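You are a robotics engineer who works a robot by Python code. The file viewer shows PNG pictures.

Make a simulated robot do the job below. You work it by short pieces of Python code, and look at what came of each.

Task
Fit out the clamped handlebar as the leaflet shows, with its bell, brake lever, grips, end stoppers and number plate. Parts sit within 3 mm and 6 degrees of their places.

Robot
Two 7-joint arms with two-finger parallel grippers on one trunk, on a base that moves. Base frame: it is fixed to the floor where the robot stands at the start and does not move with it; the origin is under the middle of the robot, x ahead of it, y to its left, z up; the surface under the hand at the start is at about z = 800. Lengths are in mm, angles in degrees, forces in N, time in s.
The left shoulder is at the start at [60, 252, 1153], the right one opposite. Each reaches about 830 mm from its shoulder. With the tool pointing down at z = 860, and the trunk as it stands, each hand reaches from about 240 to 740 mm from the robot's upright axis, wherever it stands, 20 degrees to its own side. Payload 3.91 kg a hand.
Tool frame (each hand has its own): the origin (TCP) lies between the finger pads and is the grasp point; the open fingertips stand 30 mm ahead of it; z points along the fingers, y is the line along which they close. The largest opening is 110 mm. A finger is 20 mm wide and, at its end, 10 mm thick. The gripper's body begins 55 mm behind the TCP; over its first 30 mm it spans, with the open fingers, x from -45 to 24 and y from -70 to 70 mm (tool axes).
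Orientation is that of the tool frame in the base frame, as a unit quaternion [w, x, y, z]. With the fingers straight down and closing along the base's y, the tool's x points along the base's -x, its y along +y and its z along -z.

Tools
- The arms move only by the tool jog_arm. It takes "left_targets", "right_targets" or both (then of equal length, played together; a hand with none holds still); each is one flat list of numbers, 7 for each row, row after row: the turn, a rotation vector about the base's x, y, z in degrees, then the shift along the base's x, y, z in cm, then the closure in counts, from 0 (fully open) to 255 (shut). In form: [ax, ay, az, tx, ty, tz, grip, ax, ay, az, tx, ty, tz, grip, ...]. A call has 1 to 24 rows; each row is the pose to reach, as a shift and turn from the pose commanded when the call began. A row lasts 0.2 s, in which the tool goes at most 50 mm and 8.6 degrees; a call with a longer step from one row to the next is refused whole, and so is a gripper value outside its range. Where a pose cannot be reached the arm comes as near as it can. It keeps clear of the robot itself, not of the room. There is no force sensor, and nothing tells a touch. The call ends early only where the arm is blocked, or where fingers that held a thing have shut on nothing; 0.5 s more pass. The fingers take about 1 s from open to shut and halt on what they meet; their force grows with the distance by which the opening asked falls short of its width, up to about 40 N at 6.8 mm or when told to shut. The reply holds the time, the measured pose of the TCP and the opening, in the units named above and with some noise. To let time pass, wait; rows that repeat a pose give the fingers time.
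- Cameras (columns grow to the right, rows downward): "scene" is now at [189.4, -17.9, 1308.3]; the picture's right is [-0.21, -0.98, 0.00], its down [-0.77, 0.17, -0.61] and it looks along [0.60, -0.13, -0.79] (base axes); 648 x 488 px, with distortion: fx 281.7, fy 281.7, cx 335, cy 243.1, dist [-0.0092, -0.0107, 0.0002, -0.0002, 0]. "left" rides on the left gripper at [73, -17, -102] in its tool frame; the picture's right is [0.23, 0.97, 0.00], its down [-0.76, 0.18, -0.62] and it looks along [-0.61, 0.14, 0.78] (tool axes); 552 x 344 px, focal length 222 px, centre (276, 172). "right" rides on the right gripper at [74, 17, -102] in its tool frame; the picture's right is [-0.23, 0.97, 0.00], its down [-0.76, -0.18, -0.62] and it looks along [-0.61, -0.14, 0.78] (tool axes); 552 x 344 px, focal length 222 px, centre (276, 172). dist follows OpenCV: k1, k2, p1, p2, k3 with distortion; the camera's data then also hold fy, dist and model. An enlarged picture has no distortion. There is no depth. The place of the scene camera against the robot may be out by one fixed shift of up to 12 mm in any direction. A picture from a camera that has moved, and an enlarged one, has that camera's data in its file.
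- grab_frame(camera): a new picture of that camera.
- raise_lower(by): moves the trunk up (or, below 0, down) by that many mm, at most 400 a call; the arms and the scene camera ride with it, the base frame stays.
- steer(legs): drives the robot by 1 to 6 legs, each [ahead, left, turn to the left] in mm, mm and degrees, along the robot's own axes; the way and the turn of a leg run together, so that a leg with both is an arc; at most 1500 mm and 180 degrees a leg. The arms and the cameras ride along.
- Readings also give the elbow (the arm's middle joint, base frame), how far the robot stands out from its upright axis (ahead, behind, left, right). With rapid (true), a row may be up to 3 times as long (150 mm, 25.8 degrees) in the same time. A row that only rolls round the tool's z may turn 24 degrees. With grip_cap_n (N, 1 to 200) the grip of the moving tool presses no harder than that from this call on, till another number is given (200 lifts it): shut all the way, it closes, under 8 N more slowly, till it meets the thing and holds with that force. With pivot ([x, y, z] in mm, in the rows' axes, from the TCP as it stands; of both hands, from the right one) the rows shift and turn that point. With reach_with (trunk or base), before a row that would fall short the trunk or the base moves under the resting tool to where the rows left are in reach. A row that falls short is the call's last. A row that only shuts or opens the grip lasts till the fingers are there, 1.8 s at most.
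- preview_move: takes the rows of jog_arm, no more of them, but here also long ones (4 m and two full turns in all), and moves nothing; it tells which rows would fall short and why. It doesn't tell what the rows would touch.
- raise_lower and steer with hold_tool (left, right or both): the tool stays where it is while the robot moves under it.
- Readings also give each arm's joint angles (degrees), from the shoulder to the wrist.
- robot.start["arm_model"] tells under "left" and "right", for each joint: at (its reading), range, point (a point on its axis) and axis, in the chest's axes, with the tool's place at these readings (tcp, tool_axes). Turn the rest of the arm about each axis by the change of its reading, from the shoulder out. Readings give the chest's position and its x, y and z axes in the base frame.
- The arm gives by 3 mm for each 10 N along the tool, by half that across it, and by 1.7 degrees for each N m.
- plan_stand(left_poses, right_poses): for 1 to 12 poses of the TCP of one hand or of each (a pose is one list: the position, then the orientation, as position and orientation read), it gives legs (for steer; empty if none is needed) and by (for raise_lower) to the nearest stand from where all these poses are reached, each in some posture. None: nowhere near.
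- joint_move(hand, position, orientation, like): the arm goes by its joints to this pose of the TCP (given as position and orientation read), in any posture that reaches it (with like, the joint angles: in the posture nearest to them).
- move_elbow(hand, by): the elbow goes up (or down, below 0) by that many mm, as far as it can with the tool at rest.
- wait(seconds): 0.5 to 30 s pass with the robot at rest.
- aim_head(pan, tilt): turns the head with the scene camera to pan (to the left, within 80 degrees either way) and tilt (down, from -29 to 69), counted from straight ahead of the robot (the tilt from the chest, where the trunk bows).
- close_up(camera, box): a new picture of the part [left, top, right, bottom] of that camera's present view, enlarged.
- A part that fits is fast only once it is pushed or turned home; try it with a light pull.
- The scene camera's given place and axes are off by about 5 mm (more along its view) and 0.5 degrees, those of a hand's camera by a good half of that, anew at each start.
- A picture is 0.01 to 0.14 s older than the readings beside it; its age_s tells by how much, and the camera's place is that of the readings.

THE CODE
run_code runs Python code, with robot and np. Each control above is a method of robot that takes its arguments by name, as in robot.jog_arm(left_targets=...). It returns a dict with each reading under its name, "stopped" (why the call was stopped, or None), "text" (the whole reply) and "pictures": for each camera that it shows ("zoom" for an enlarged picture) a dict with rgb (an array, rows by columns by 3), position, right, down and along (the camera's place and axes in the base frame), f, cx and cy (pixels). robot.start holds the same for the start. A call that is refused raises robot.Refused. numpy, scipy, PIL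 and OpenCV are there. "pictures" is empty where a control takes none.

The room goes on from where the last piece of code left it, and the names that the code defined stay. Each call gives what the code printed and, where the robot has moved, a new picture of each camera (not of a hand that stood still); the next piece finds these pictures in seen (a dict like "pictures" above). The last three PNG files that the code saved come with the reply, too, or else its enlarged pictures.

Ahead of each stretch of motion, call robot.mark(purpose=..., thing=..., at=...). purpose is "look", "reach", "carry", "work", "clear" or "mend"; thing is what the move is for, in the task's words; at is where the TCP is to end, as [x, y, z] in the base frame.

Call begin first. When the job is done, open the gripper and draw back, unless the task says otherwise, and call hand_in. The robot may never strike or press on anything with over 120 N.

Request:
begin()

```text
The code runs in /workdir/runs/start0.
t: 0.0
left_position: [347.8, 115.8, 1171.6]
left_orientation: [0.0, 0.0, 1.0, 0.0]
left_opening: 109.9
left_joint angles: [142.9, 34.0, -80.7, 118.1, 122.4, -99.8, 89.0]
left_elbow: [315.3, 414.7, 1293.0]
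right_position: [405.0, -150.3, 1103.4]
right_orientation: [0.001, 0.0, 1.0, 0.0]
right_opening: 109.9
right_joint angles: [115.5, 35.9, -64.1, 116.9, -77.3, 113.0, -96.4]
right_elbow: [344.3, -426.7, 1169.2]
trunk travel left (down, up): [-415.0, 99.0]
robot x, y, heading: [-1.6, -0.7, -0.1]
stands out: [454.0, 285.0, 480.0, 499.0]
chest position: [41.7, 0.9, 1162.6]
chest axes: [[0.9047, 0.0, -0.4261], [0.0, 1.0, 0.0], [0.4261, 0.0, 0.9047]]
head pan, tilt: [-12.3, 52.1]
at 0 s; pictures: scene, right, left
```

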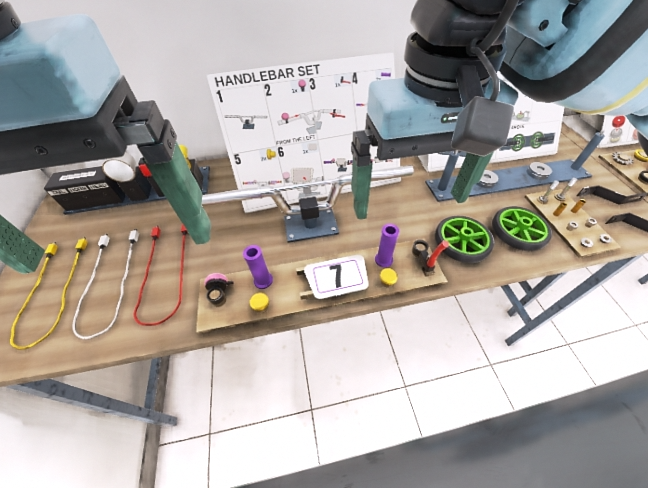

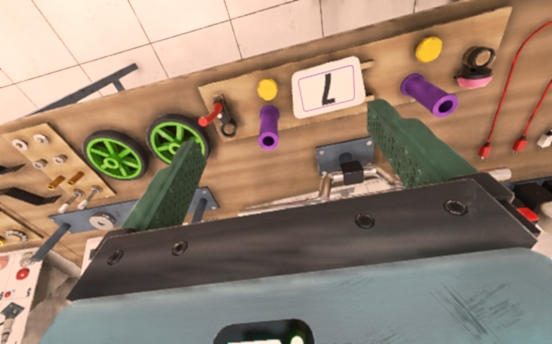

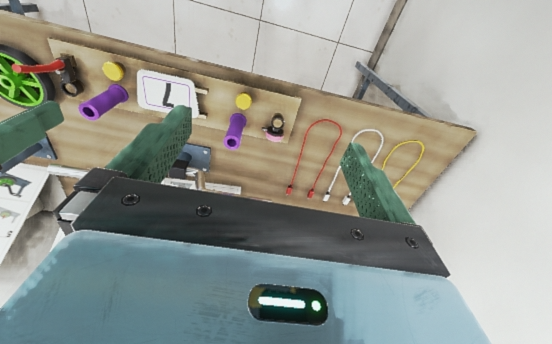

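```python
from PIL import Image
import json
print(robot.start.keys())
print({k:v for k,v in robot.start.items() if k not in('pictures','text')})
def sv(r,name,cam='zoom'):
    p=r['pictures'][cam] if 'pictures' in r else r[cam]
    Image.fromarray(p['rgb']).save(name); return p
r=robot.close_up(camera='scene',box=[195,45,415,215]); p=sv(r,'a.png'); print({k:v for k,v in p.items() if k!='rgb'}, p['rgb'].shape)
r=robot.close_up(camera='scene',box=[185,210,325,340]); sv(r,'b.png')
r=robot.close_up(camera='scene',box=[315,200,465,320]); sv(r,'c.png')
```

```text
dict_keys(['stopped', 'text', 't', 'left_position', 'left_orientation', 'left_opening', 'left_joint angles', 'left_elbow', 'right_position', 'right_orientation', 'right_opening', 'right_joint angles', 'right_elbow', 'trunk travel left (down, up)', 'robot x, y, heading', 'stands out', 'chest position', 'chest axes', 'head pan, tilt', 'pictures', 'arm_model'])
{'stopped': None, 't': 0.0, 'left_position': [347.8, 115.8, 1171.6], 'left_orientation': [0.0, 0.0, 1.0, 0.0], 'left_opening': 109.9, 'left_joint angles': [142.9, 34.0, -80.7, 118.1, 122.4, -99.8, 89.0], 'left_elbow': [315.3, 414.7, 1293.0], 'right_position': [405.0, -150.3, 1103.4], 'right_orientation': [0.001, 0.0, 1.0, 0.0], 'right_opening': 109.9, 'right_joint angles': [115.5, 35.9, -64.1, 116.9, -77.3, 113.0, -96.4], 'right_elbow': [344.3, -426.7, 1169.2], 'trunk travel left (down, up)': [-415.0, 99.0], 'robot x, y, heading': [-1.6, -0.7, -0.1], 'stands out': [454.0, 285.0, 480.0, 499.0], 'chest position': [41.7, 0.9, 1162.6], 'chest axes': [[0.9047, 0.0, -0.4261], [0.0, 1.0, 0.0], [0.4261, 0.0, 0.9047]], 'head pan, tilt': [-12.3, 52.1], 'arm_model': {'left': {'at': [142.88, 33.99, -80.65, 118.13, 122.4, -99.85, 88.95], 'range': [[-66.0, 170.0], [-23.0, 147.0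], [-147.0, 147.0], [2.0, 144.0], [-164.0, 164.0], [-115.0, 115.0], [-172.0, 172.0]], 'point': [[20.0, 182.0, 0.0], [20.0, 252.0, 0.0], [70.0, 307.8, 66.0], [192.6, 413.5, 236.2], [203.2, 319.9, 277.3], [191.4, 114.1, 311.3], [214.8, 114.1, 261.5]], 'axis': [[0.0, -1.0, 0.0], [-0.7974, 0.0, 0.6034], [-0.5003, -0.559, -0.6612], [0.8416, -0.1347, -0.523], [0.0565, 0.9851, -0.1627], [-0.9045, -0.0185, -0.4261], [-0.4262, 0.0002, 0.9046]], 'slides': [False, False, False, False, False, False, False], 'tcp': [272.3, 114.1, 139.4], 'tool_axes': [[-0.9046, -0.0002, -0.4262], [-0.0001, 1.0, -0.0003], [0.4262, -0.0002, -0.9046]]}, 'right': {'at': [115.54, 35.9, -64.06, 116.87, -77.26, 113.0, -96.36], 'range': [[-66.0, 170.0], [-23.0, 147.0], [-147.0, 147.0], [2.0, 144.0], [-164.0, 164.0], [-115.0, 115.0], [-172.0, 172.0]], 'point': [[20.0, -182.0, 0.0], [20.0, -252.0, 0.0], [93.0, -310.5, 34.9], [271.9, -425.3, 134.9], [288.0, -341.2, 191.7], [272.5, -150.1, 274.6], [296.0, -150.1, 224.9]], 'axis': [[0.0, -1.0, 0.0], [0.4311, 0.0, -0.9023], [0.7309, -0.5864, 0.3492], [-0.6191, -0.3544, 0.7008], [-0.0742, 0.9148, 0.397], [-0.8991, 0.1109, -0.4235], [0.4261, 0.0, -0.9047]], 'slides': [False, False, False, False, False, False, False], 'tcp': [353.5, -150.1, 102.7], 'tool_axes': [[-0.9047, 0.0001, -0.4261], [0.0001, 1.0, 0.0001], [0.4261, 0.0, -0.9047]]}}}
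{'position': array([ 189.4,  -17.9, 1308.3]), 'right': array([-0.2124, -0.9772,  0.    ]), 'down': array([-0.7714,  0.1676, -0.6139]), 'along': array([ 0.5999, -0.1304, -0.7894]), 'f': 795.0, 'cx': 410.1, 'cy': 566.7, 'age_s': 0.05} (488, 648, 3)
at 0 s; pictures: a.png, b.png, c.png
```

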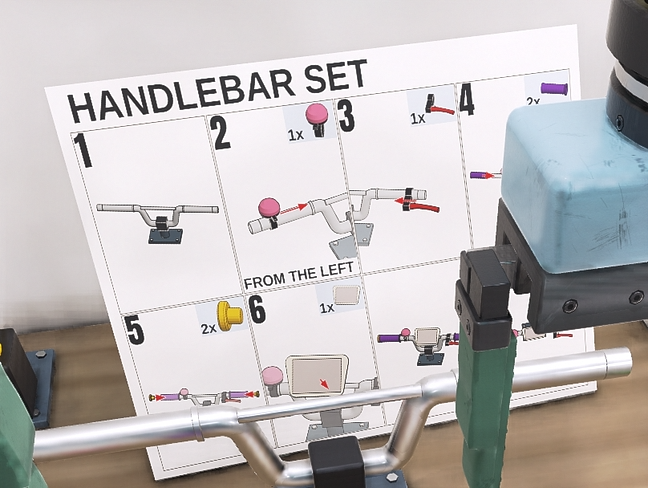

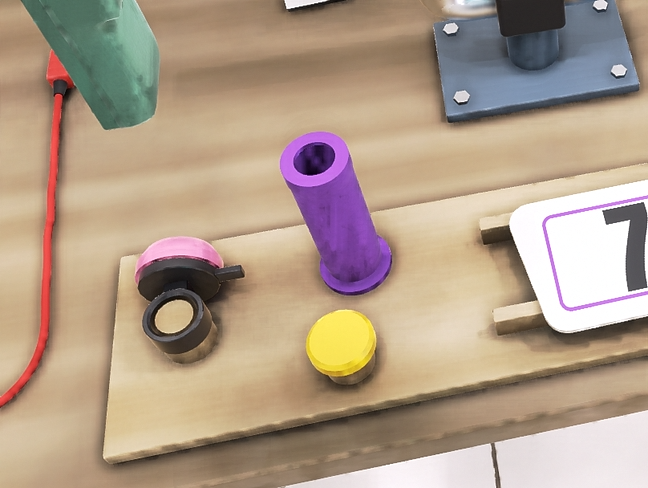

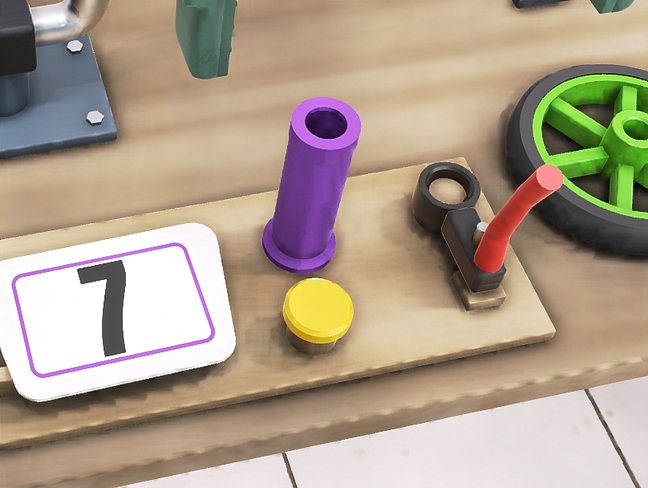

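```python
r=robot.close_up(camera='scene',box=[262,75,362,150]); p=sv(r,'a.png')
r=robot.close_up(camera='scene',box=[228,135,328,210]); sv(r,'b.png')
r=robot.close_up(camera='scene',box=[312,130,402,198]); sv(r,'c.png')
```

```text
at 0 s; pictures: a.png, b.png, c.png
```

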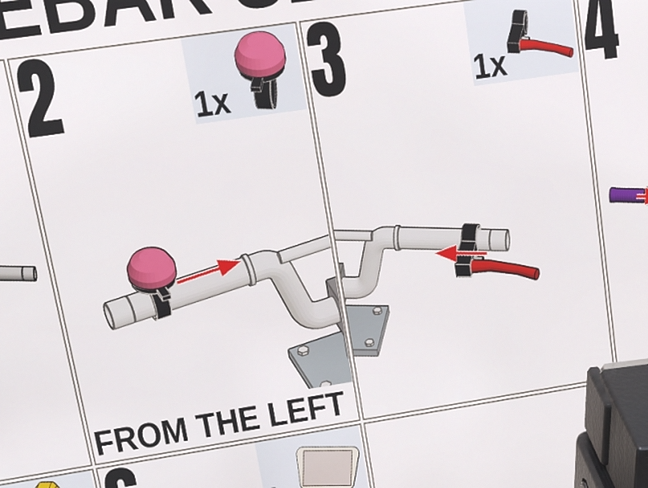

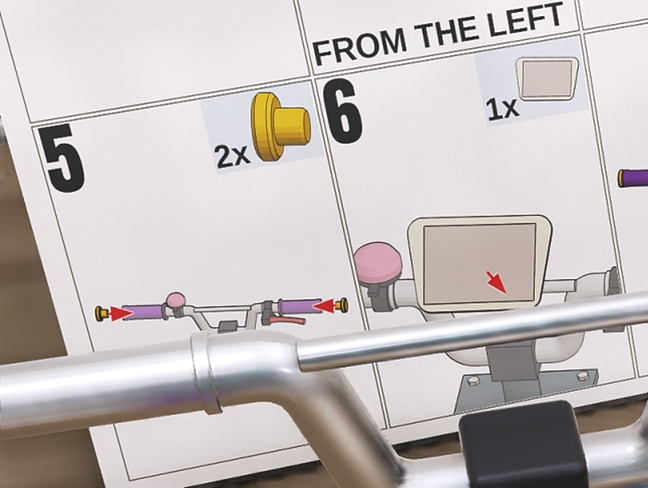

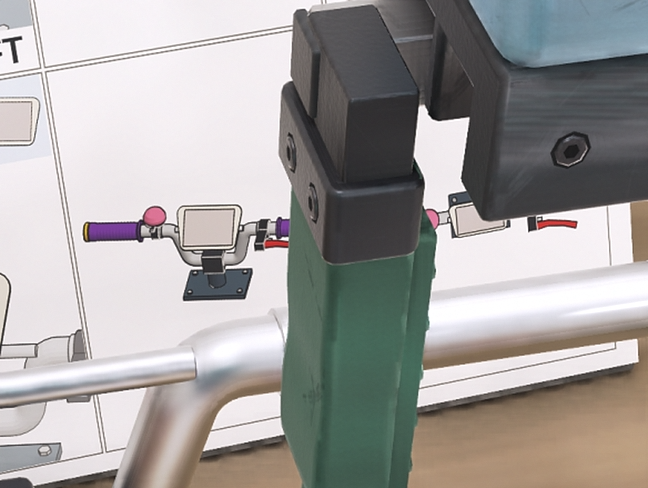

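```python
import cv2
from scipy.spatial.transform import Rotation as Rot
P={}
def zoom(cam,box,name,save=None):
    r=robot.close_up(camera=cam,box=[float(b) for b in box]); p=r['pictures']['zoom']; p['cam']=cam; P[name]=p
    p['read']={k:v for k,v in r.items() if k not in('pictures','text')}
    Image.fromarray(p['rgb']).save((save or name)+'.png'); return p
def grab(cam,name):
    r=robot.grab_frame(camera=cam); p=r['pictures'][cam]; p['cam']=cam; P[name]=p
    p['read']={k:v for k,v in r.items() if k not in('pictures','text')}
    return p
def ray(p,uv):
    if isinstance(p,str): p=P[p]
    u,v=uv
    if 'dist' in p and p['dist'] is not None and np.any(np.array(p['dist'])!=0):
        K=np.array([[p['f'],0,p['cx']],[0,p.get('fy',p['f']),p['cy']],[0,0,1]])
        x,y=cv2.undistortPoints(np.array([[[u,v]]],float),K,np.array(p['dist'],float))[0,0]
    else:
        x=(u-p['cx'])/p['f']; y=(v-p['cy'])/p['f']
    d=np.array(p['along'])+x*np.array(p['right'])+y*np.array(p['down'])
    return np.array(p['position'],float), d/np.linalg.norm(d)
def proj(p,X):
    if isinstance(p,str): p=P[p]
    X=np.array(X,float); d=X-np.array(p['position'])
    z=d@np.array(p['along']); x=d@np.array(p['right'])/z; y=d@np.array(p['down'])/z
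    if 'dist' in p and p['dist'] is not None:
        k1,k2,p1,p2,k3=p['dist']; r2=x*x+y*y; k=1+k1*r2+k2*r2*r2+k3*r2**3
        x,y=x*k+2*p1*x*y+p2*(r2+2*x*x), y*k+p1*(r2+2*y*y)+2*p2*x*y
    return np.stack([p['cx']+p['f']*x,p['cy']+p['f']*y],-1)
def onplane(p,uv,val,ax=2):
    o,d=ray(p,uv); return o+d*(val-o[ax])/d[ax]
def tri(*obs):
    A=np.zeros((3,3));b=np.zeros(3);rs=[]
    for p,uv in obs:
        o,d=ray(p,uv); M=np.eye(3)-np.outer(d,d); A+=M;b+=M@o; rs.append((o,M))
    X=np.linalg.solve(A,b)
    return X.round(1),[round(float(np.linalg.norm(M@(X-o))),1) for o,M in rs]
np.set_printoptions(suppress=True,precision=2)
for c in('scene','left','right'):
    p=grab(c,c+'0'); print({k:v for k,v in p.items() if k not in('rgb','read')})
print(p['read'])
zoom('left',[205,85,305,160],'L_bell')
zoom('right',[395,15,525,125],'R_bell')
zoom('right',[185,70,295,155],'R_lever')
```

```text
{'position': array([ 189.4,  -17.9, 1308.3]), 'right': array([-0.21, -0.98,  0.  ]), 'down': array([-0.77,  0.17, -0.61]), 'along': array([ 0.6 , -0.13, -0.79]), 'f': 281.7, 'cx': 335.0, 'cy': 243.1, 'fy': 281.7, 'dist': array([-0.01, -0.01,  0.  , -0.  ,  0.  ]), 'model': 'radial', 'age_s': 0.05, 'cam': 'scene'}
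{'position': array([ 275. ,   97.1, 1274.1]), 'right': array([-0.23,  0.97,  0.  ]), 'down': array([0.76, 0.18, 0.62]), 'along': array([ 0.61,  0.14, -0.78]), 'f': 221.5, 'cx': 276.0, 'cy': 172.0, 'age_s': 0.041, 'cam': 'left'}
{'position': array([ 331.4, -133.9, 1207.5]), 'right': array([ 0.23,  0.97, -0.  ]), 'down': array([ 0.76, -0.18,  0.62]), 'along': array([ 0.61, -0.14, -0.78]), 'f': 221.5, 'cx': 276.0, 'cy': 172.0, 'age_s': 0.041, 'cam': 'right'}
{'stopped': None, 'taken': ''}
at 0 s; pictures: L_bell.png, R_bell.png, R_lever.png
```

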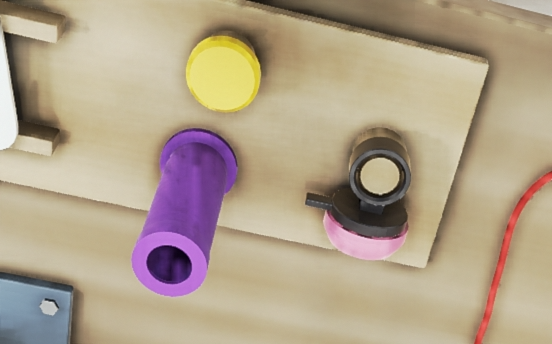

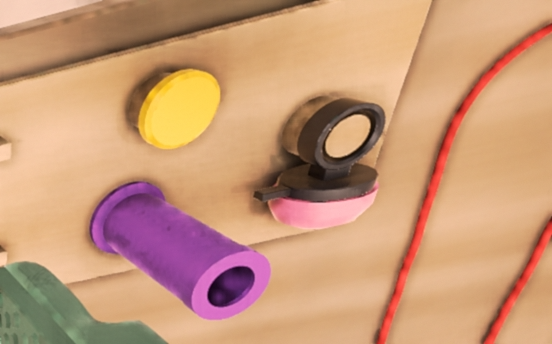

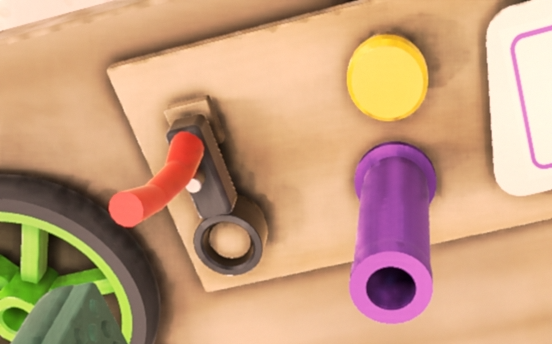

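```python
def show(name,out=None,s=2,pts=None,box=None,lines=None):
    p=P[name]; im=p['rgb']
    x0=y0=0
    if box: x0,y0,x1,y1=box; im=im[y0:y1,x0:x1]
    im=cv2.resize(im,None,fx=s,fy=s,interpolation=cv2.INTER_CUBIC).copy()
    h,w=im.shape[:2]
    T=lambda uv:((np.array(uv,float)-[x0,y0]+0.5)*s-0.5)
    step=50 if w/s>250 else 20 if w/s>100 else 10
    for u in range((x0+step-1)//step*step,x0+int(w/s),step):
        x=int(T([u,0])[0]); cv2.line(im,(x,0),(x,8),(255,0,0),1); cv2.putText(im,str(u),(x+2,20),0,0.4,(255,0,0),1)
    for v in range((y0+step-1)//step*step,y0+int(h/s),step):
        y=int(T([0,v])[1]); cv2.line(im,(0,y),(8,y),(255,0,0),1); cv2.putText(im,str(v),(10,y+4),0,0.4,(255,0,0),1)
    if pts is not None:
        for X in pts:
            uv=T(proj(p,X) if len(X)==3 else X); cv2.drawMarker(im,(int(round(uv[0])),int(round(uv[1]))),(0,255,0),cv2.MARKER_CROSS,9,1)
    if lines is not None:
        for L in lines:
            L=np.array(L,float); uv=T(proj(p,L) if L.shape[1]==3 else L)
            cv2.polylines(im,[np.round(uv*16).astype(np.int32)],False,(0,255,0),1,cv2.LINE_AA,4)
    Image.fromarray(im).save((out or name)+'.png')
zoom('scene',[190,235,298,316],'S_bell'); show('S_bell')
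zoom('scene',[360,215,468,296],'S_lever'); show('S_lever')
zoom('left',[5,40,135,125],'L_lever'); show('L_lever')
```

```text
at 0 s; pictures: S_bell.png, S_lever.png, L_lever.png
```

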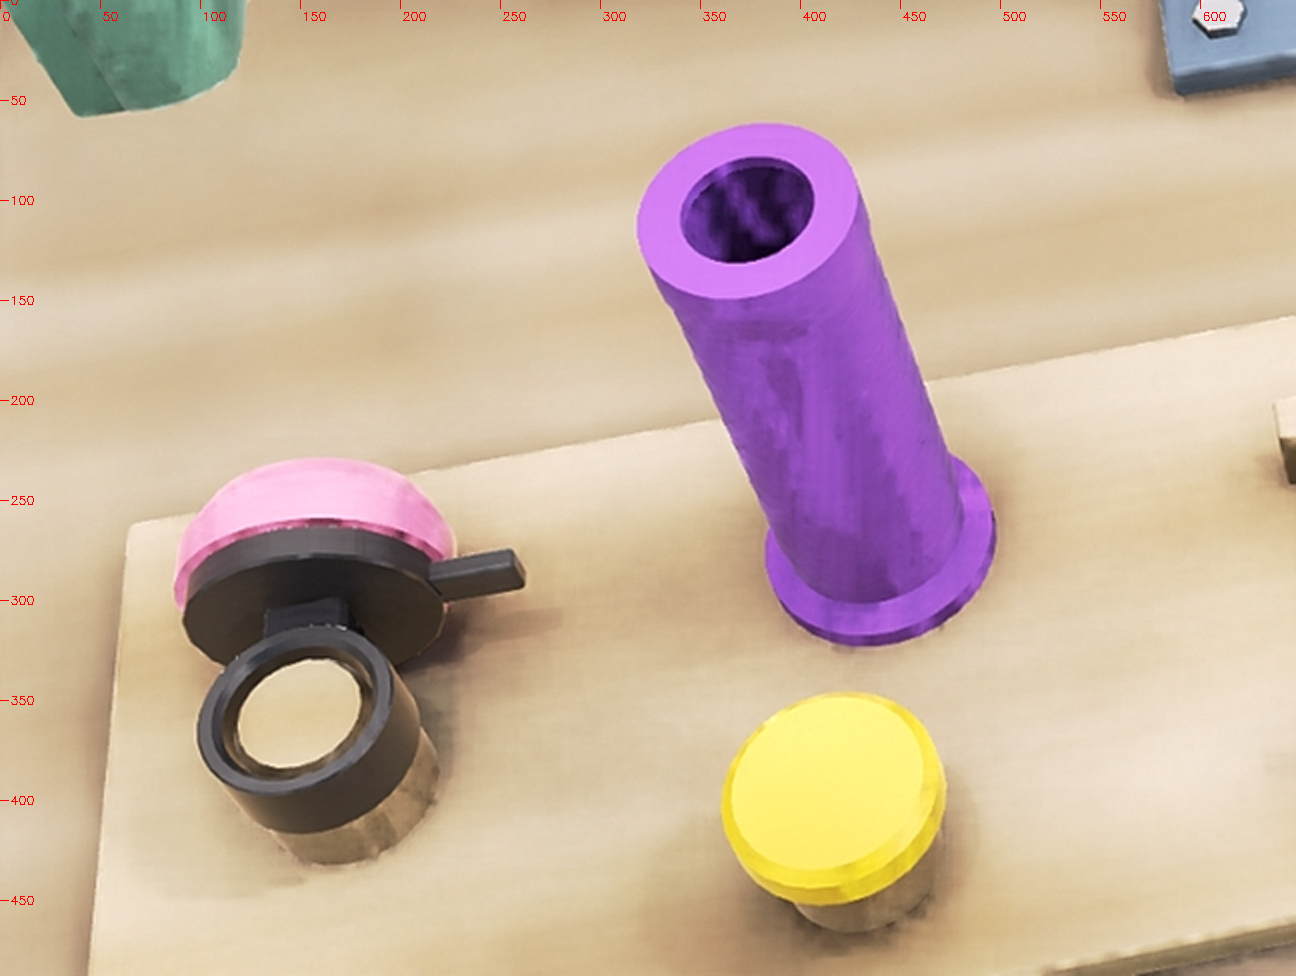

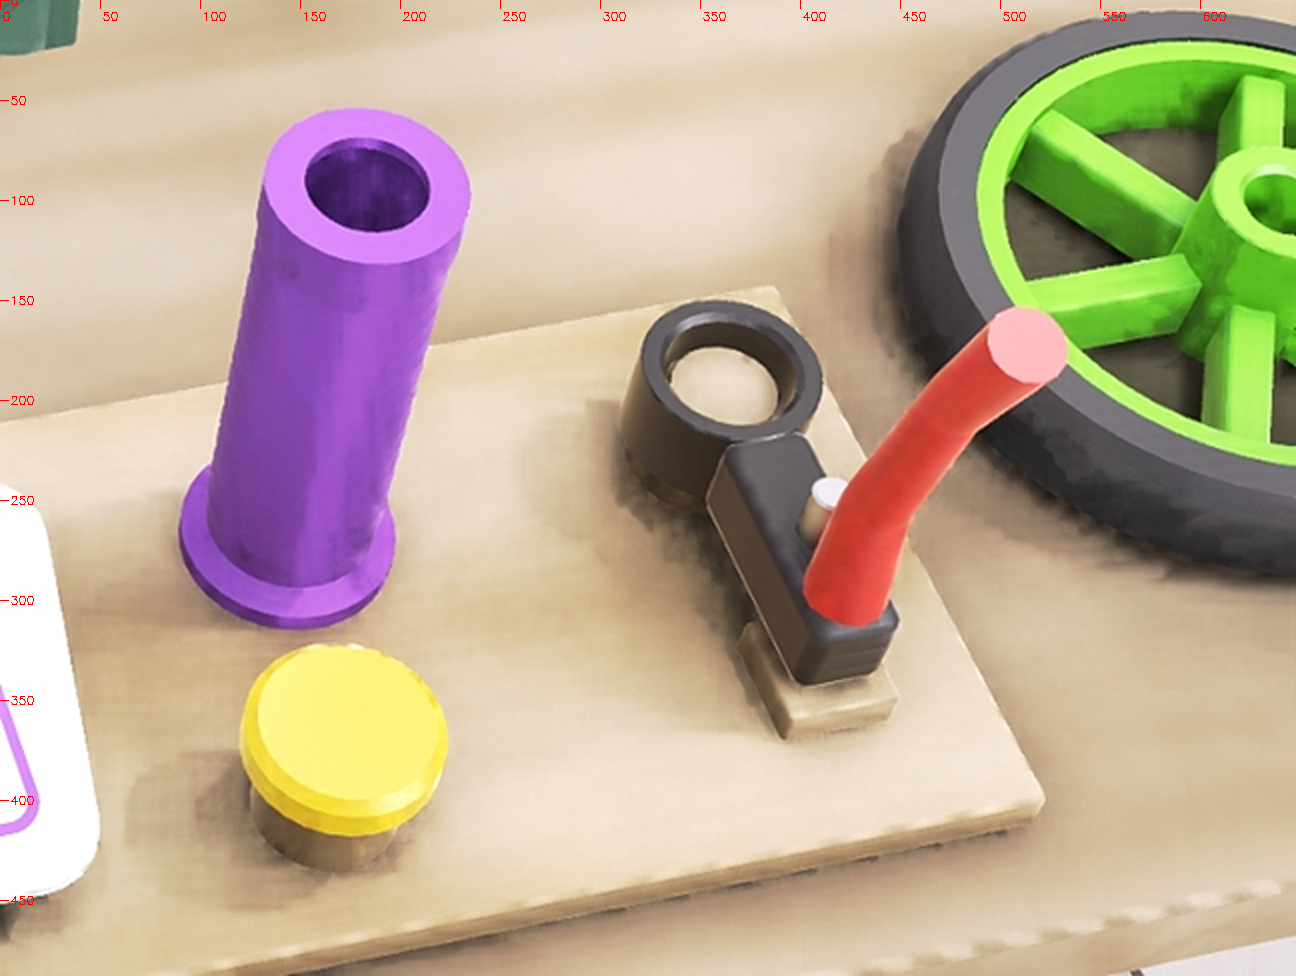

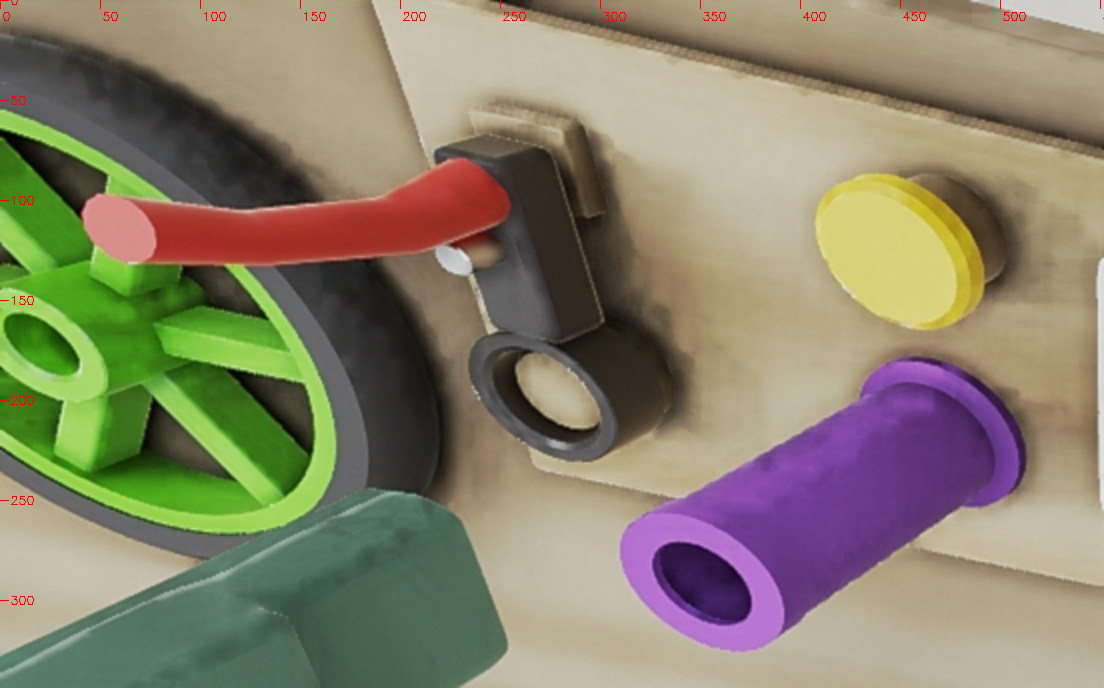

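```python
show('L_bell');show('R_bell');show('R_lever')
```

```text
at 0 s; pictures: L_bell.png, R_bell.png, R_lever.png
```

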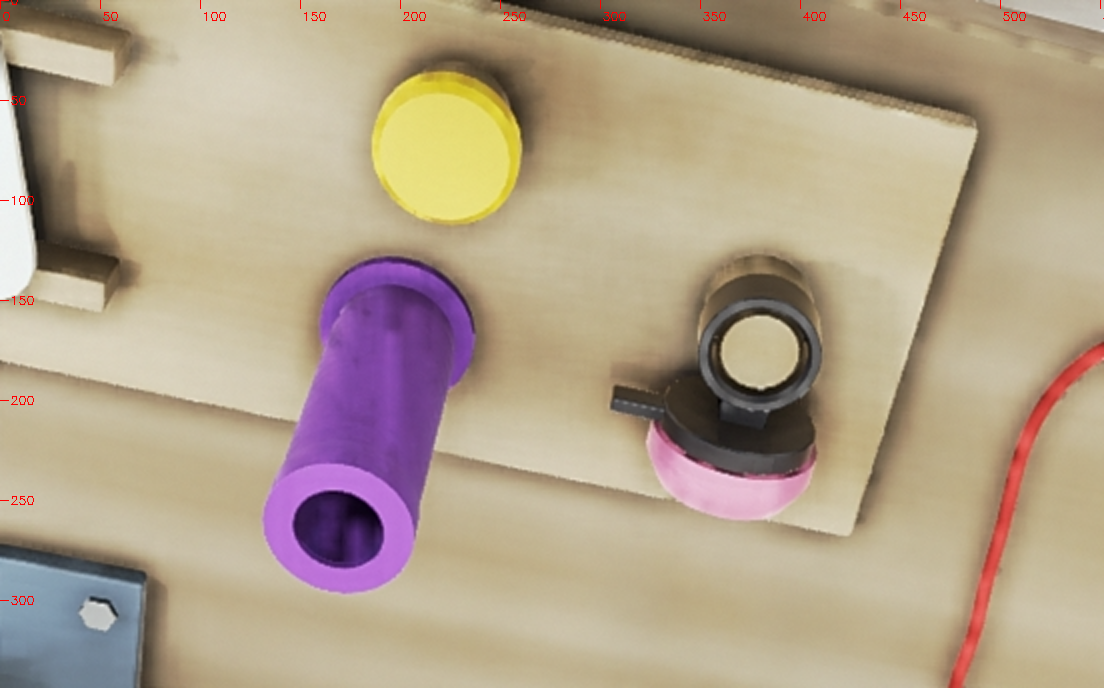

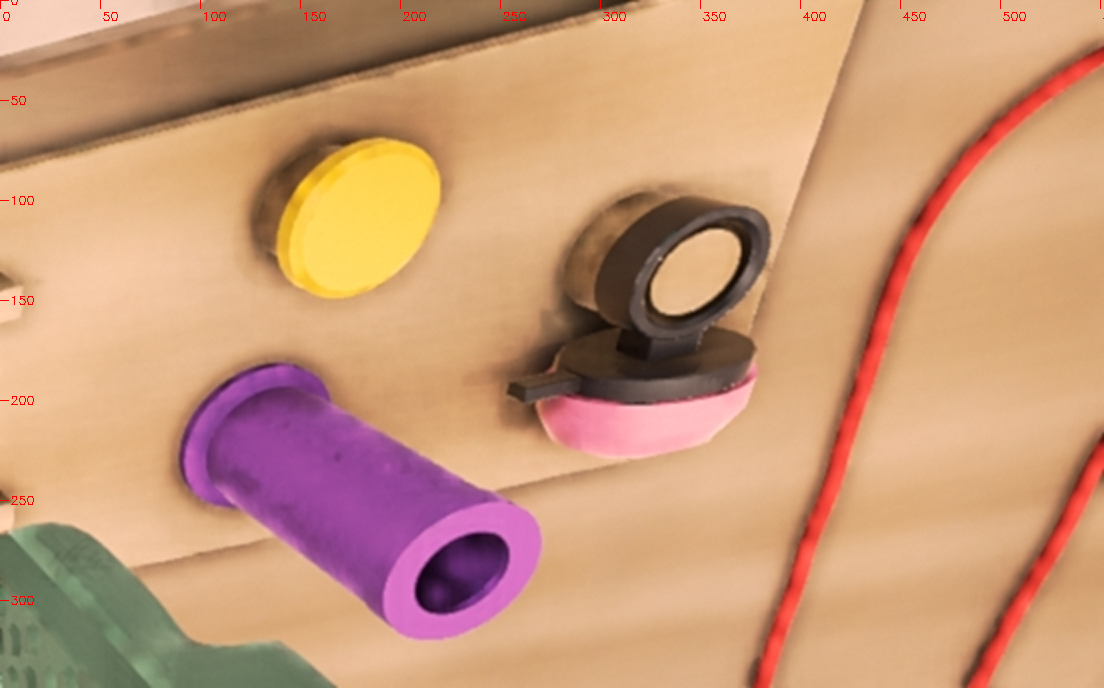

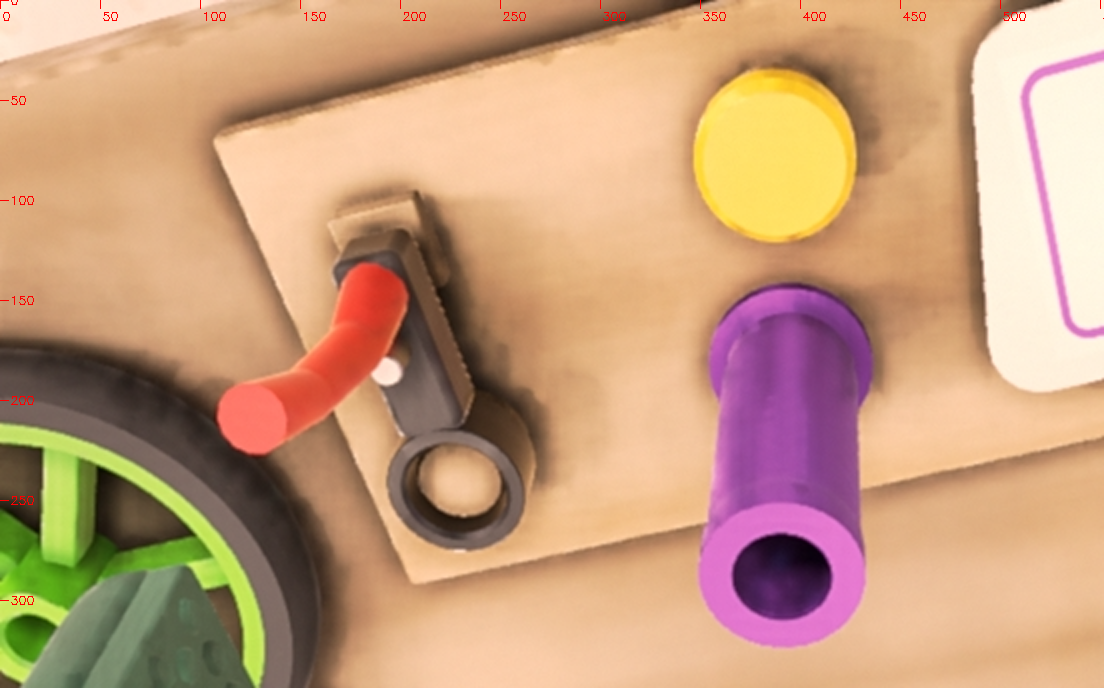

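```python
zoom('scene',[283,235,391,316],'S_plate'); show('S_plate')
zoom('left',[125,55,225,125],'L_plate'); show('L_plate')
zoom('right',[280,45,390,125],'R_plate'); show('R_plate')
```

```text
at 0 s; pictures: S_plate.png, L_plate.png, R_plate.png
```

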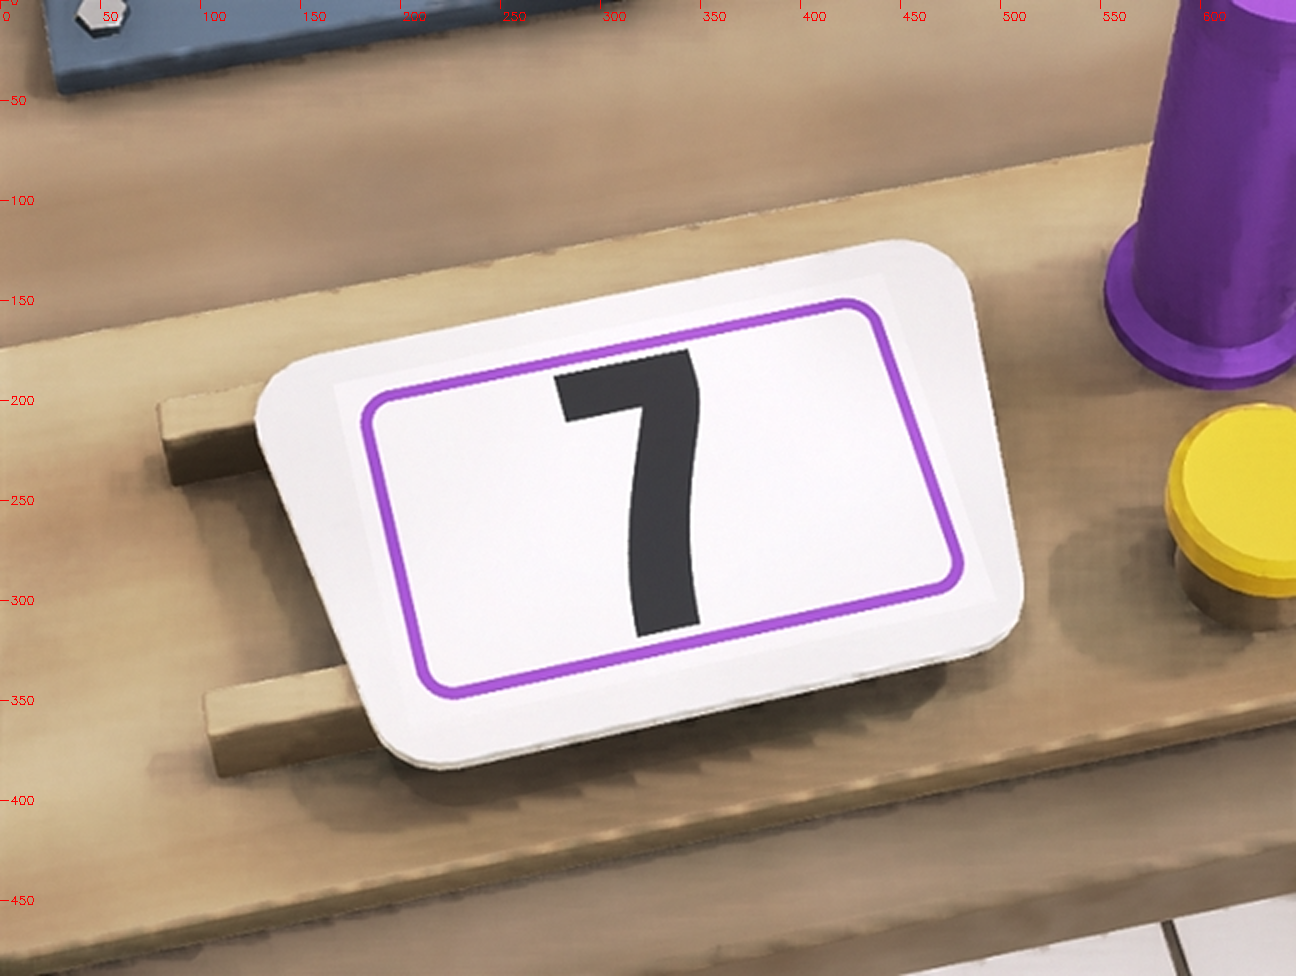

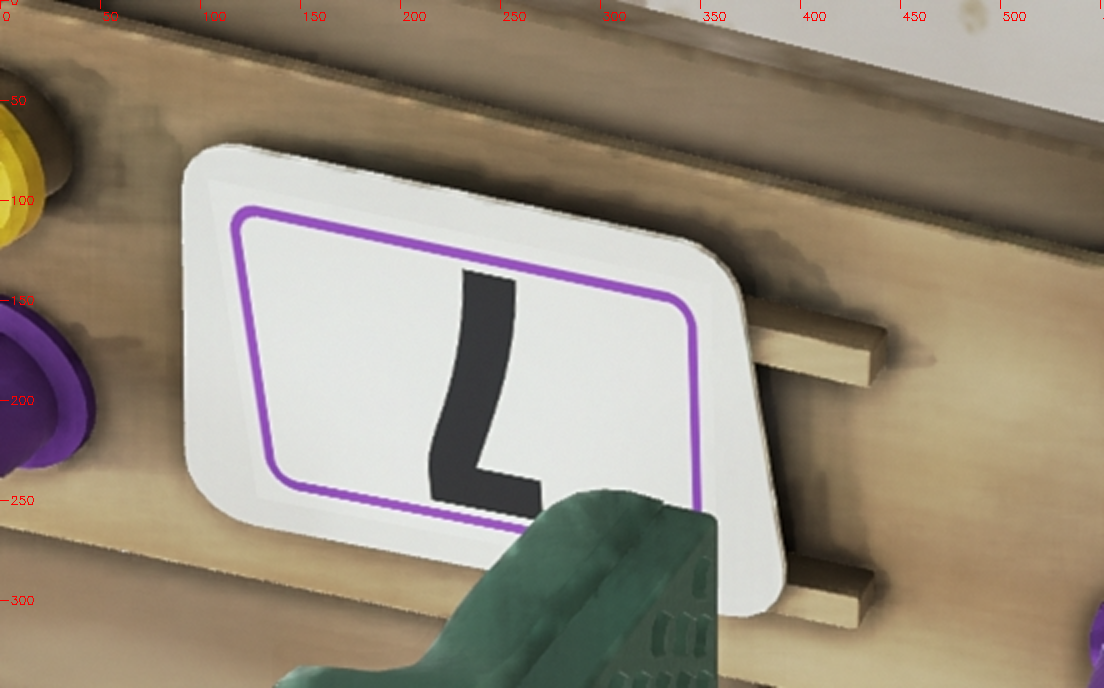

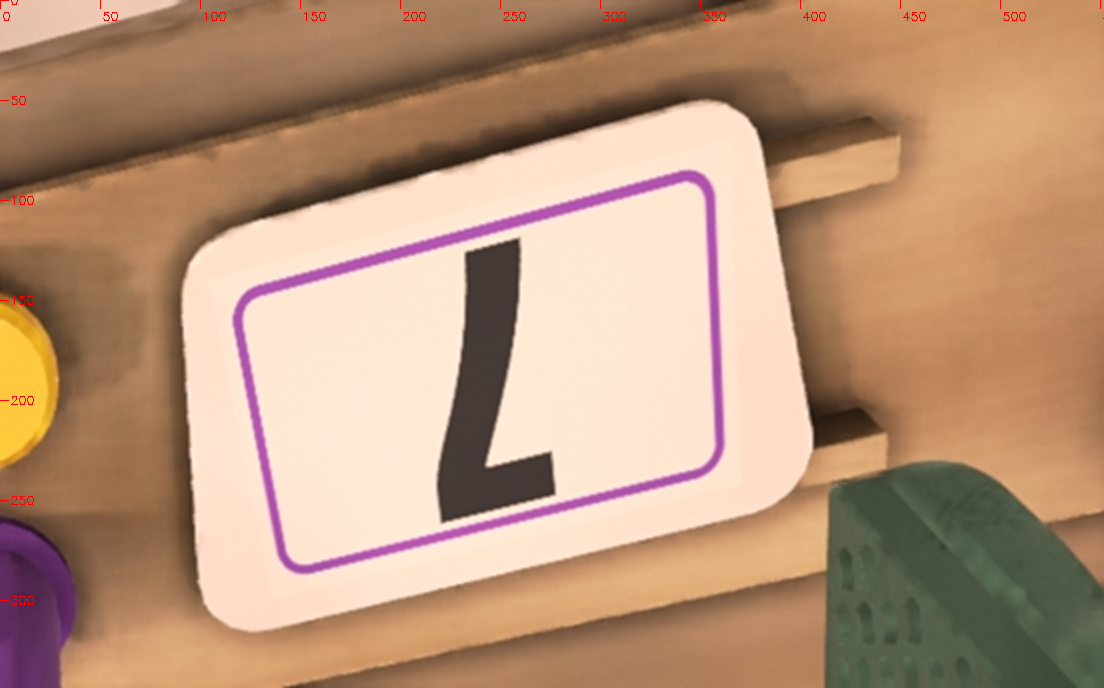

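```python
zoom('scene',[185,160,293,241],'S_barL'); show('S_barL')
zoom('scene',[258,165,366,246],'S_barM'); show('S_barM')
zoom('scene',[330,135,438,216],'S_barR'); show('S_barR')
```

```text
at 0 s; pictures: S_barL.png, S_barM.png, S_barR.png
```

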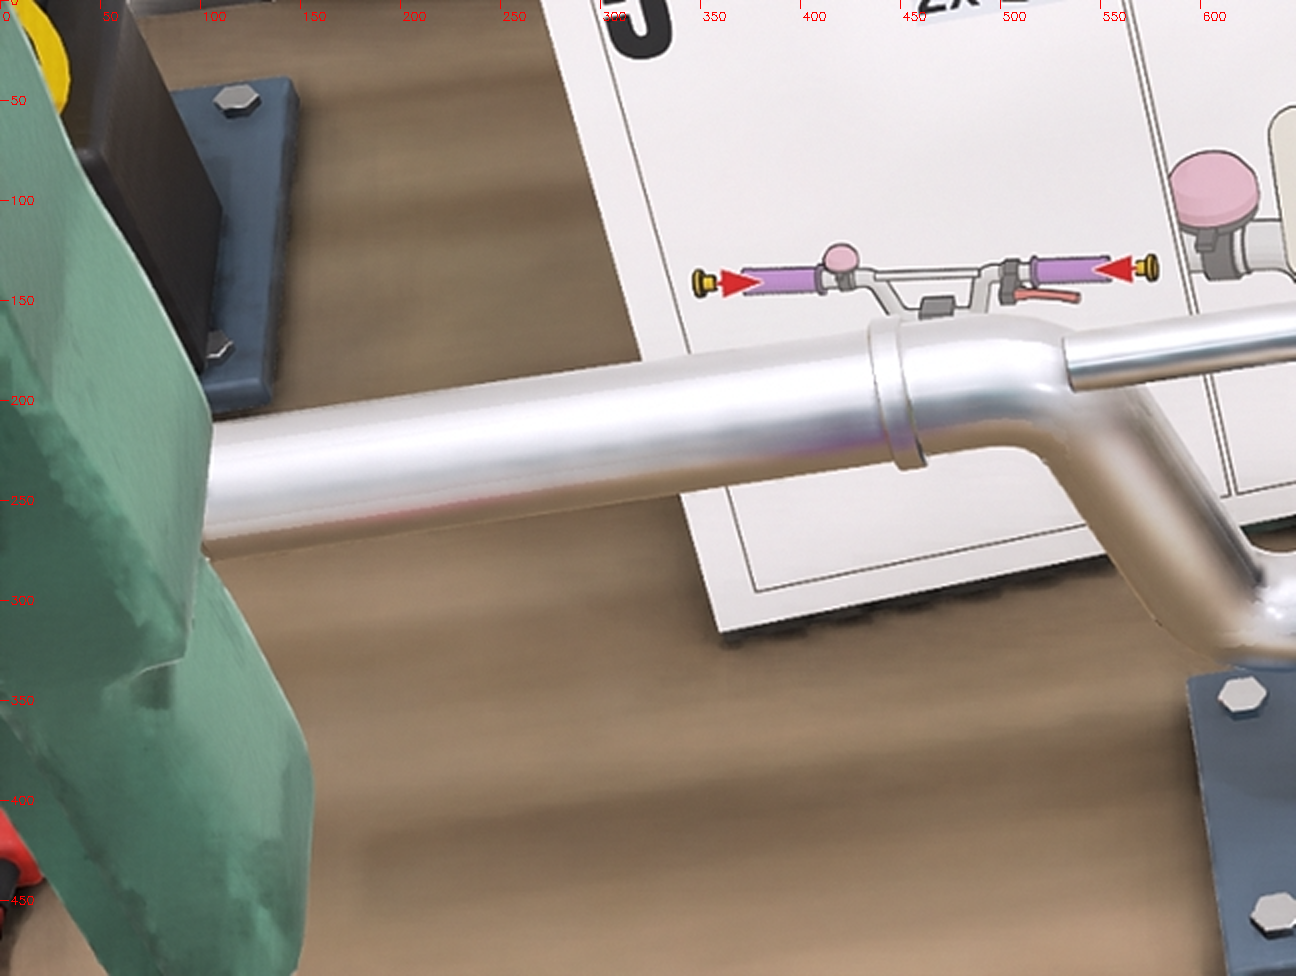

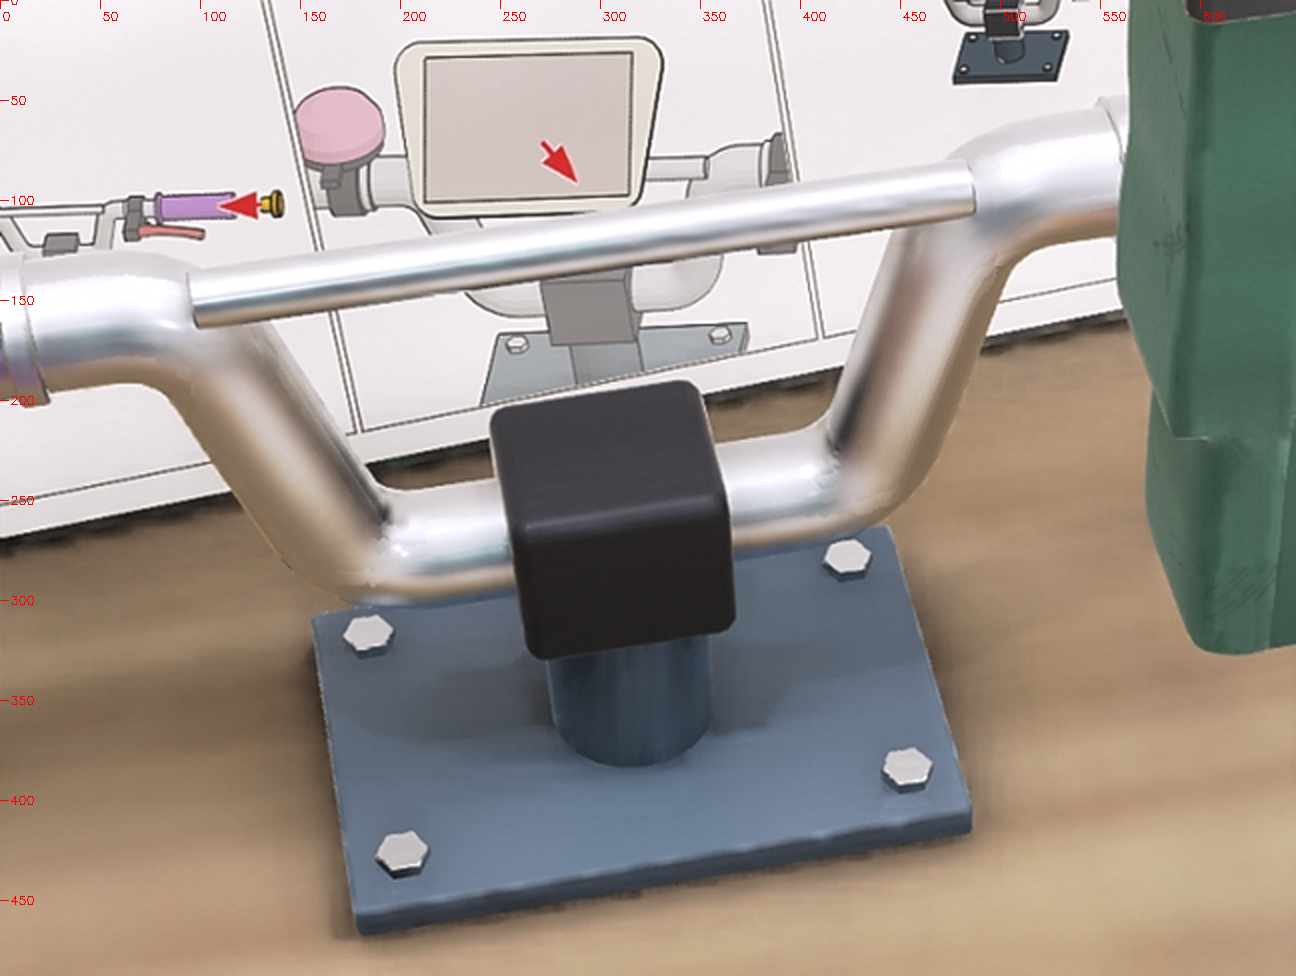

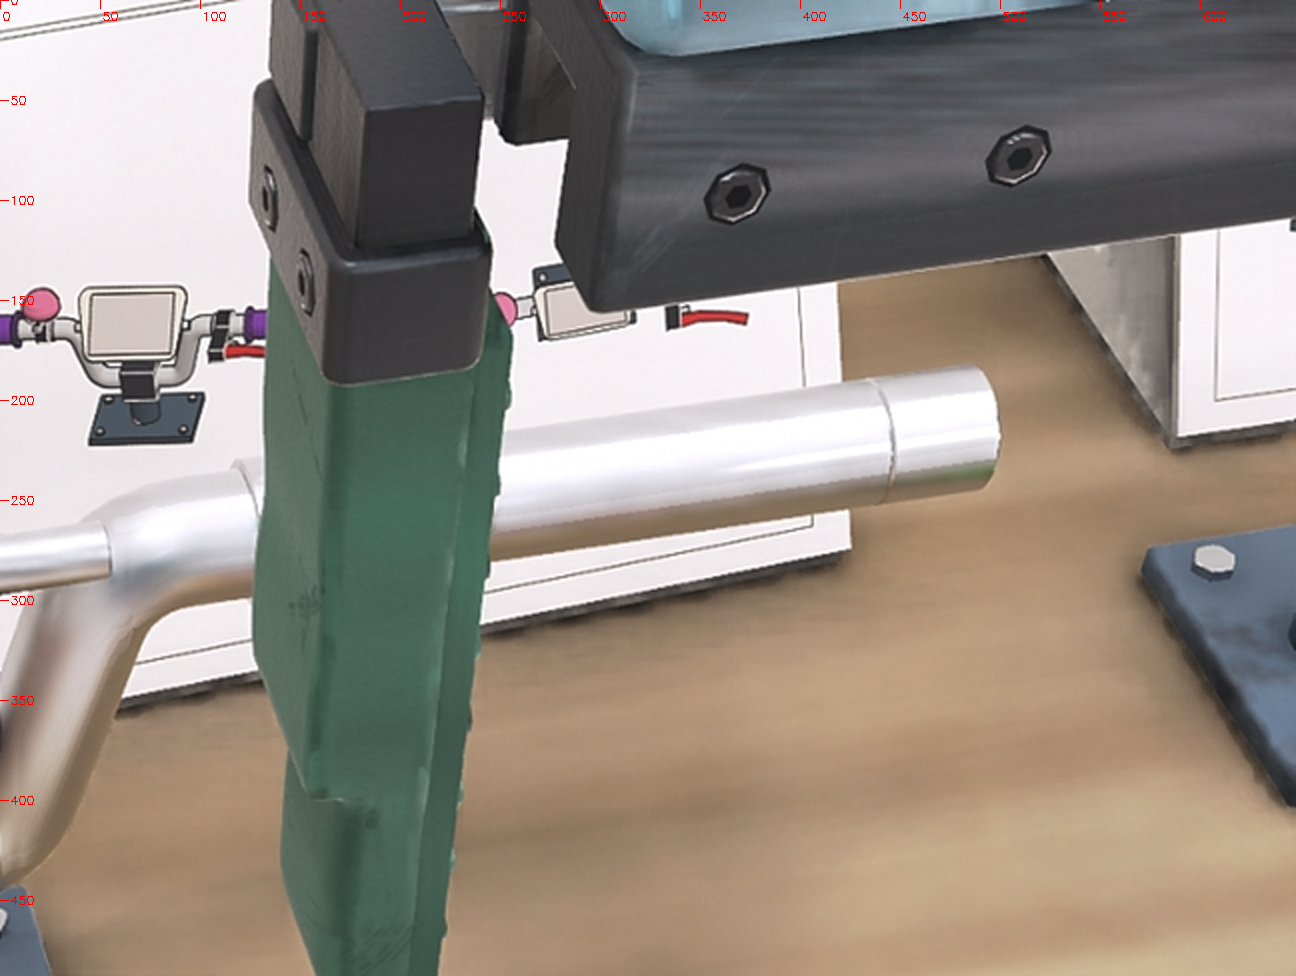

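```python
def D(u,v,s=2,o=(0,0)): return ((u+0.5)/s-0.5+o[0],(v+0.5)/s-0.5+o[1])
OBS={
'gripL_top':[('S_bell',D(748,210)),('L_bell',D(339,528)),('R_bell',D(462,571))],
'gripR_top':[('S_lever',D(367,185)),('L_lever',D(702,582)),('R_lever',D(782,576))],
'stopL_top':[('S_bell',D(828,783)),('L_bell',D(445,153)),('R_bell',D(367,220))],
'stopR_top':[('S_lever',D(347,724)),('L_lever',D(887,257)),('R_lever',D(774,164))],
'bell_peg':[('S_bell',D(299,713)),('L_bell',D(760,352)),('R_bell',D(696,272))],
'bell_ring':[('S_bell',D(295,711)),('L_bell',D(761,355)),('R_bell',D(702,272))],
'lever_ring':[('S_lever',D(731,371)),('L_lever',D(542,396)),('R_lever',D(456,489))],
'lever_tip':[('S_lever',D(1027,346)),('L_lever',D(120,229)),('R_lever',D(252,418))],
'lever_pin':[('S_lever',D(829,492)),('L_lever',D(452,260)),('R_lever',D(386,371))],
'7a':[('S_plate',D(638,637)),('L_plate',D(516,281)),('R_plate',D(520,238))],
'7b':[('S_plate',D(700,624)),('L_plate',D(463,269)),('R_plate',D(465,252))],
'7c':[('S_plate',D(688,349)),('L_plate',D(432,499)),('R_plate',D(442,523))],
'7d':[('S_plate',D(566,422)),('L_plate',D(541,481)),('R_plate',D(552,451))],
'boardFL':[('S_bell',D(130,524)),('L_bell',D(850,536))],
'boardFR':[('S_lever',D(775,286)),('L_lever',D(535,468)),('R_lever',D(413,583))],
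'boardNR':[('S_lever',D(1044,795)),('R_lever',D(215,141))],
'rail1':[('S_plate',D(207,738)),('L_plate',D(870,352)),('R_plate',D(899,136))],
}
for k,o in OBS.items():
    print(k,tri(*o), '  hands only',tri(*o[1:]) if len(o)==3 else '')
zoom('right',[305,130,415,205],'R_base'); show('R_base')
zoom('left',[160,135,260,205],'L_base'); show('L_base')
zoom('left',[30,140,130,205],'L_barR'); show('L_barR')
```

```text
gripL_top (array([501.5,  64.2, 913.9]), [2.9, 2.7, 1.5])   hands only (array([502. ,  65.6, 914.3]), [1.6, 1.6])
gripR_top (array([ 505.3, -189.6,  902.9]), [4.4, 2.0, 2.6])   hands only (array([ 505. , -186.8,  903.7]), [0.5, 0.5])
stopL_top (array([446.1,  70.3, 843.3]), [3.1, 3.9, 2.2])   hands only (array([446.5,  71.5, 844.6]), [2.7, 2.7])
stopR_top (array([ 450.9, -178.8,  832.9]), [4.3, 3.1, 2.7])   hands only (array([ 450.7, -175.9,  834.8]), [1.9, 1.9])
bell_peg (array([474.7, 147.7, 845.4]), [2.9, 4.0, 1.8])   hands only (array([475.1, 148. , 847.2]), [2.7, 2.7])
bell_ring (array([474.5, 147.9, 846.8]), [3.0, 4.1, 1.9])   hands only (array([474.9, 148.2, 848.8]), [2.8, 2.8])
lever_ring (array([ 508.9, -272.4,  826.4]), [4.2, 1.9, 2.8])   hands only (array([ 507.9, -268.7,  828.7]), [0.9, 0.9])
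lever_tip (array([ 450.8, -275.3,  905.6]), [4.1, 2.0, 2.9])   hands only (array([ 449.8, -271.5,  907.3]), [1.2, 1.2])
lever_pin (array([ 473.5, -272.7,  837.7]), [3.9, 2.1, 2.7])   hands only (array([ 472.6, -269.3,  839.7]), [1.3, 1.3])
7a (array([448. , -71.9, 830.1]), [4.4, 3.8, 2.5])   hands only (array([448.4, -69.7, 831.8]), [2.3, 2.3])
7b (array([448.3, -82.1, 829.7]), [4.4, 3.7, 2.6])   hands only (array([448.6, -79.8, 831.3]), [2.2, 2.2])
7c (array([499.3, -91.8, 830.3]), [4.4, 3.0, 2.4])   hands only (array([499.5, -89.5, 831.2]), [1.5, 1.5])
7d (array([489.2, -68.9, 831. ]), [4.2, 3.2, 2.3])   hands only (array([489.5, -66.7, 832.1]), [1.8, 1.8])
boardFL (array([545.2, 191.1, 800.8]), [2.0, 2.0])   hands only 
boardFR (array([ 545.3, -303.7,  798.3]), [4.5, 1.8, 3.1])   hands only (array([ 543.5, -299.1,  801.6]), [0.7, 0.7])
boardNR (array([ 420.9, -294.6,  819. ]), [2.4, 2.4])   hands only 
rail1 (array([446.2,  -3.1, 829. ]), [3.9, 3.9, 2.1])   hands only (array([446.7,  -1.5, 831.1]), [2.4, 2.4])
at 0 s; pictures: R_base.png, L_base.png, L_barR.png
```

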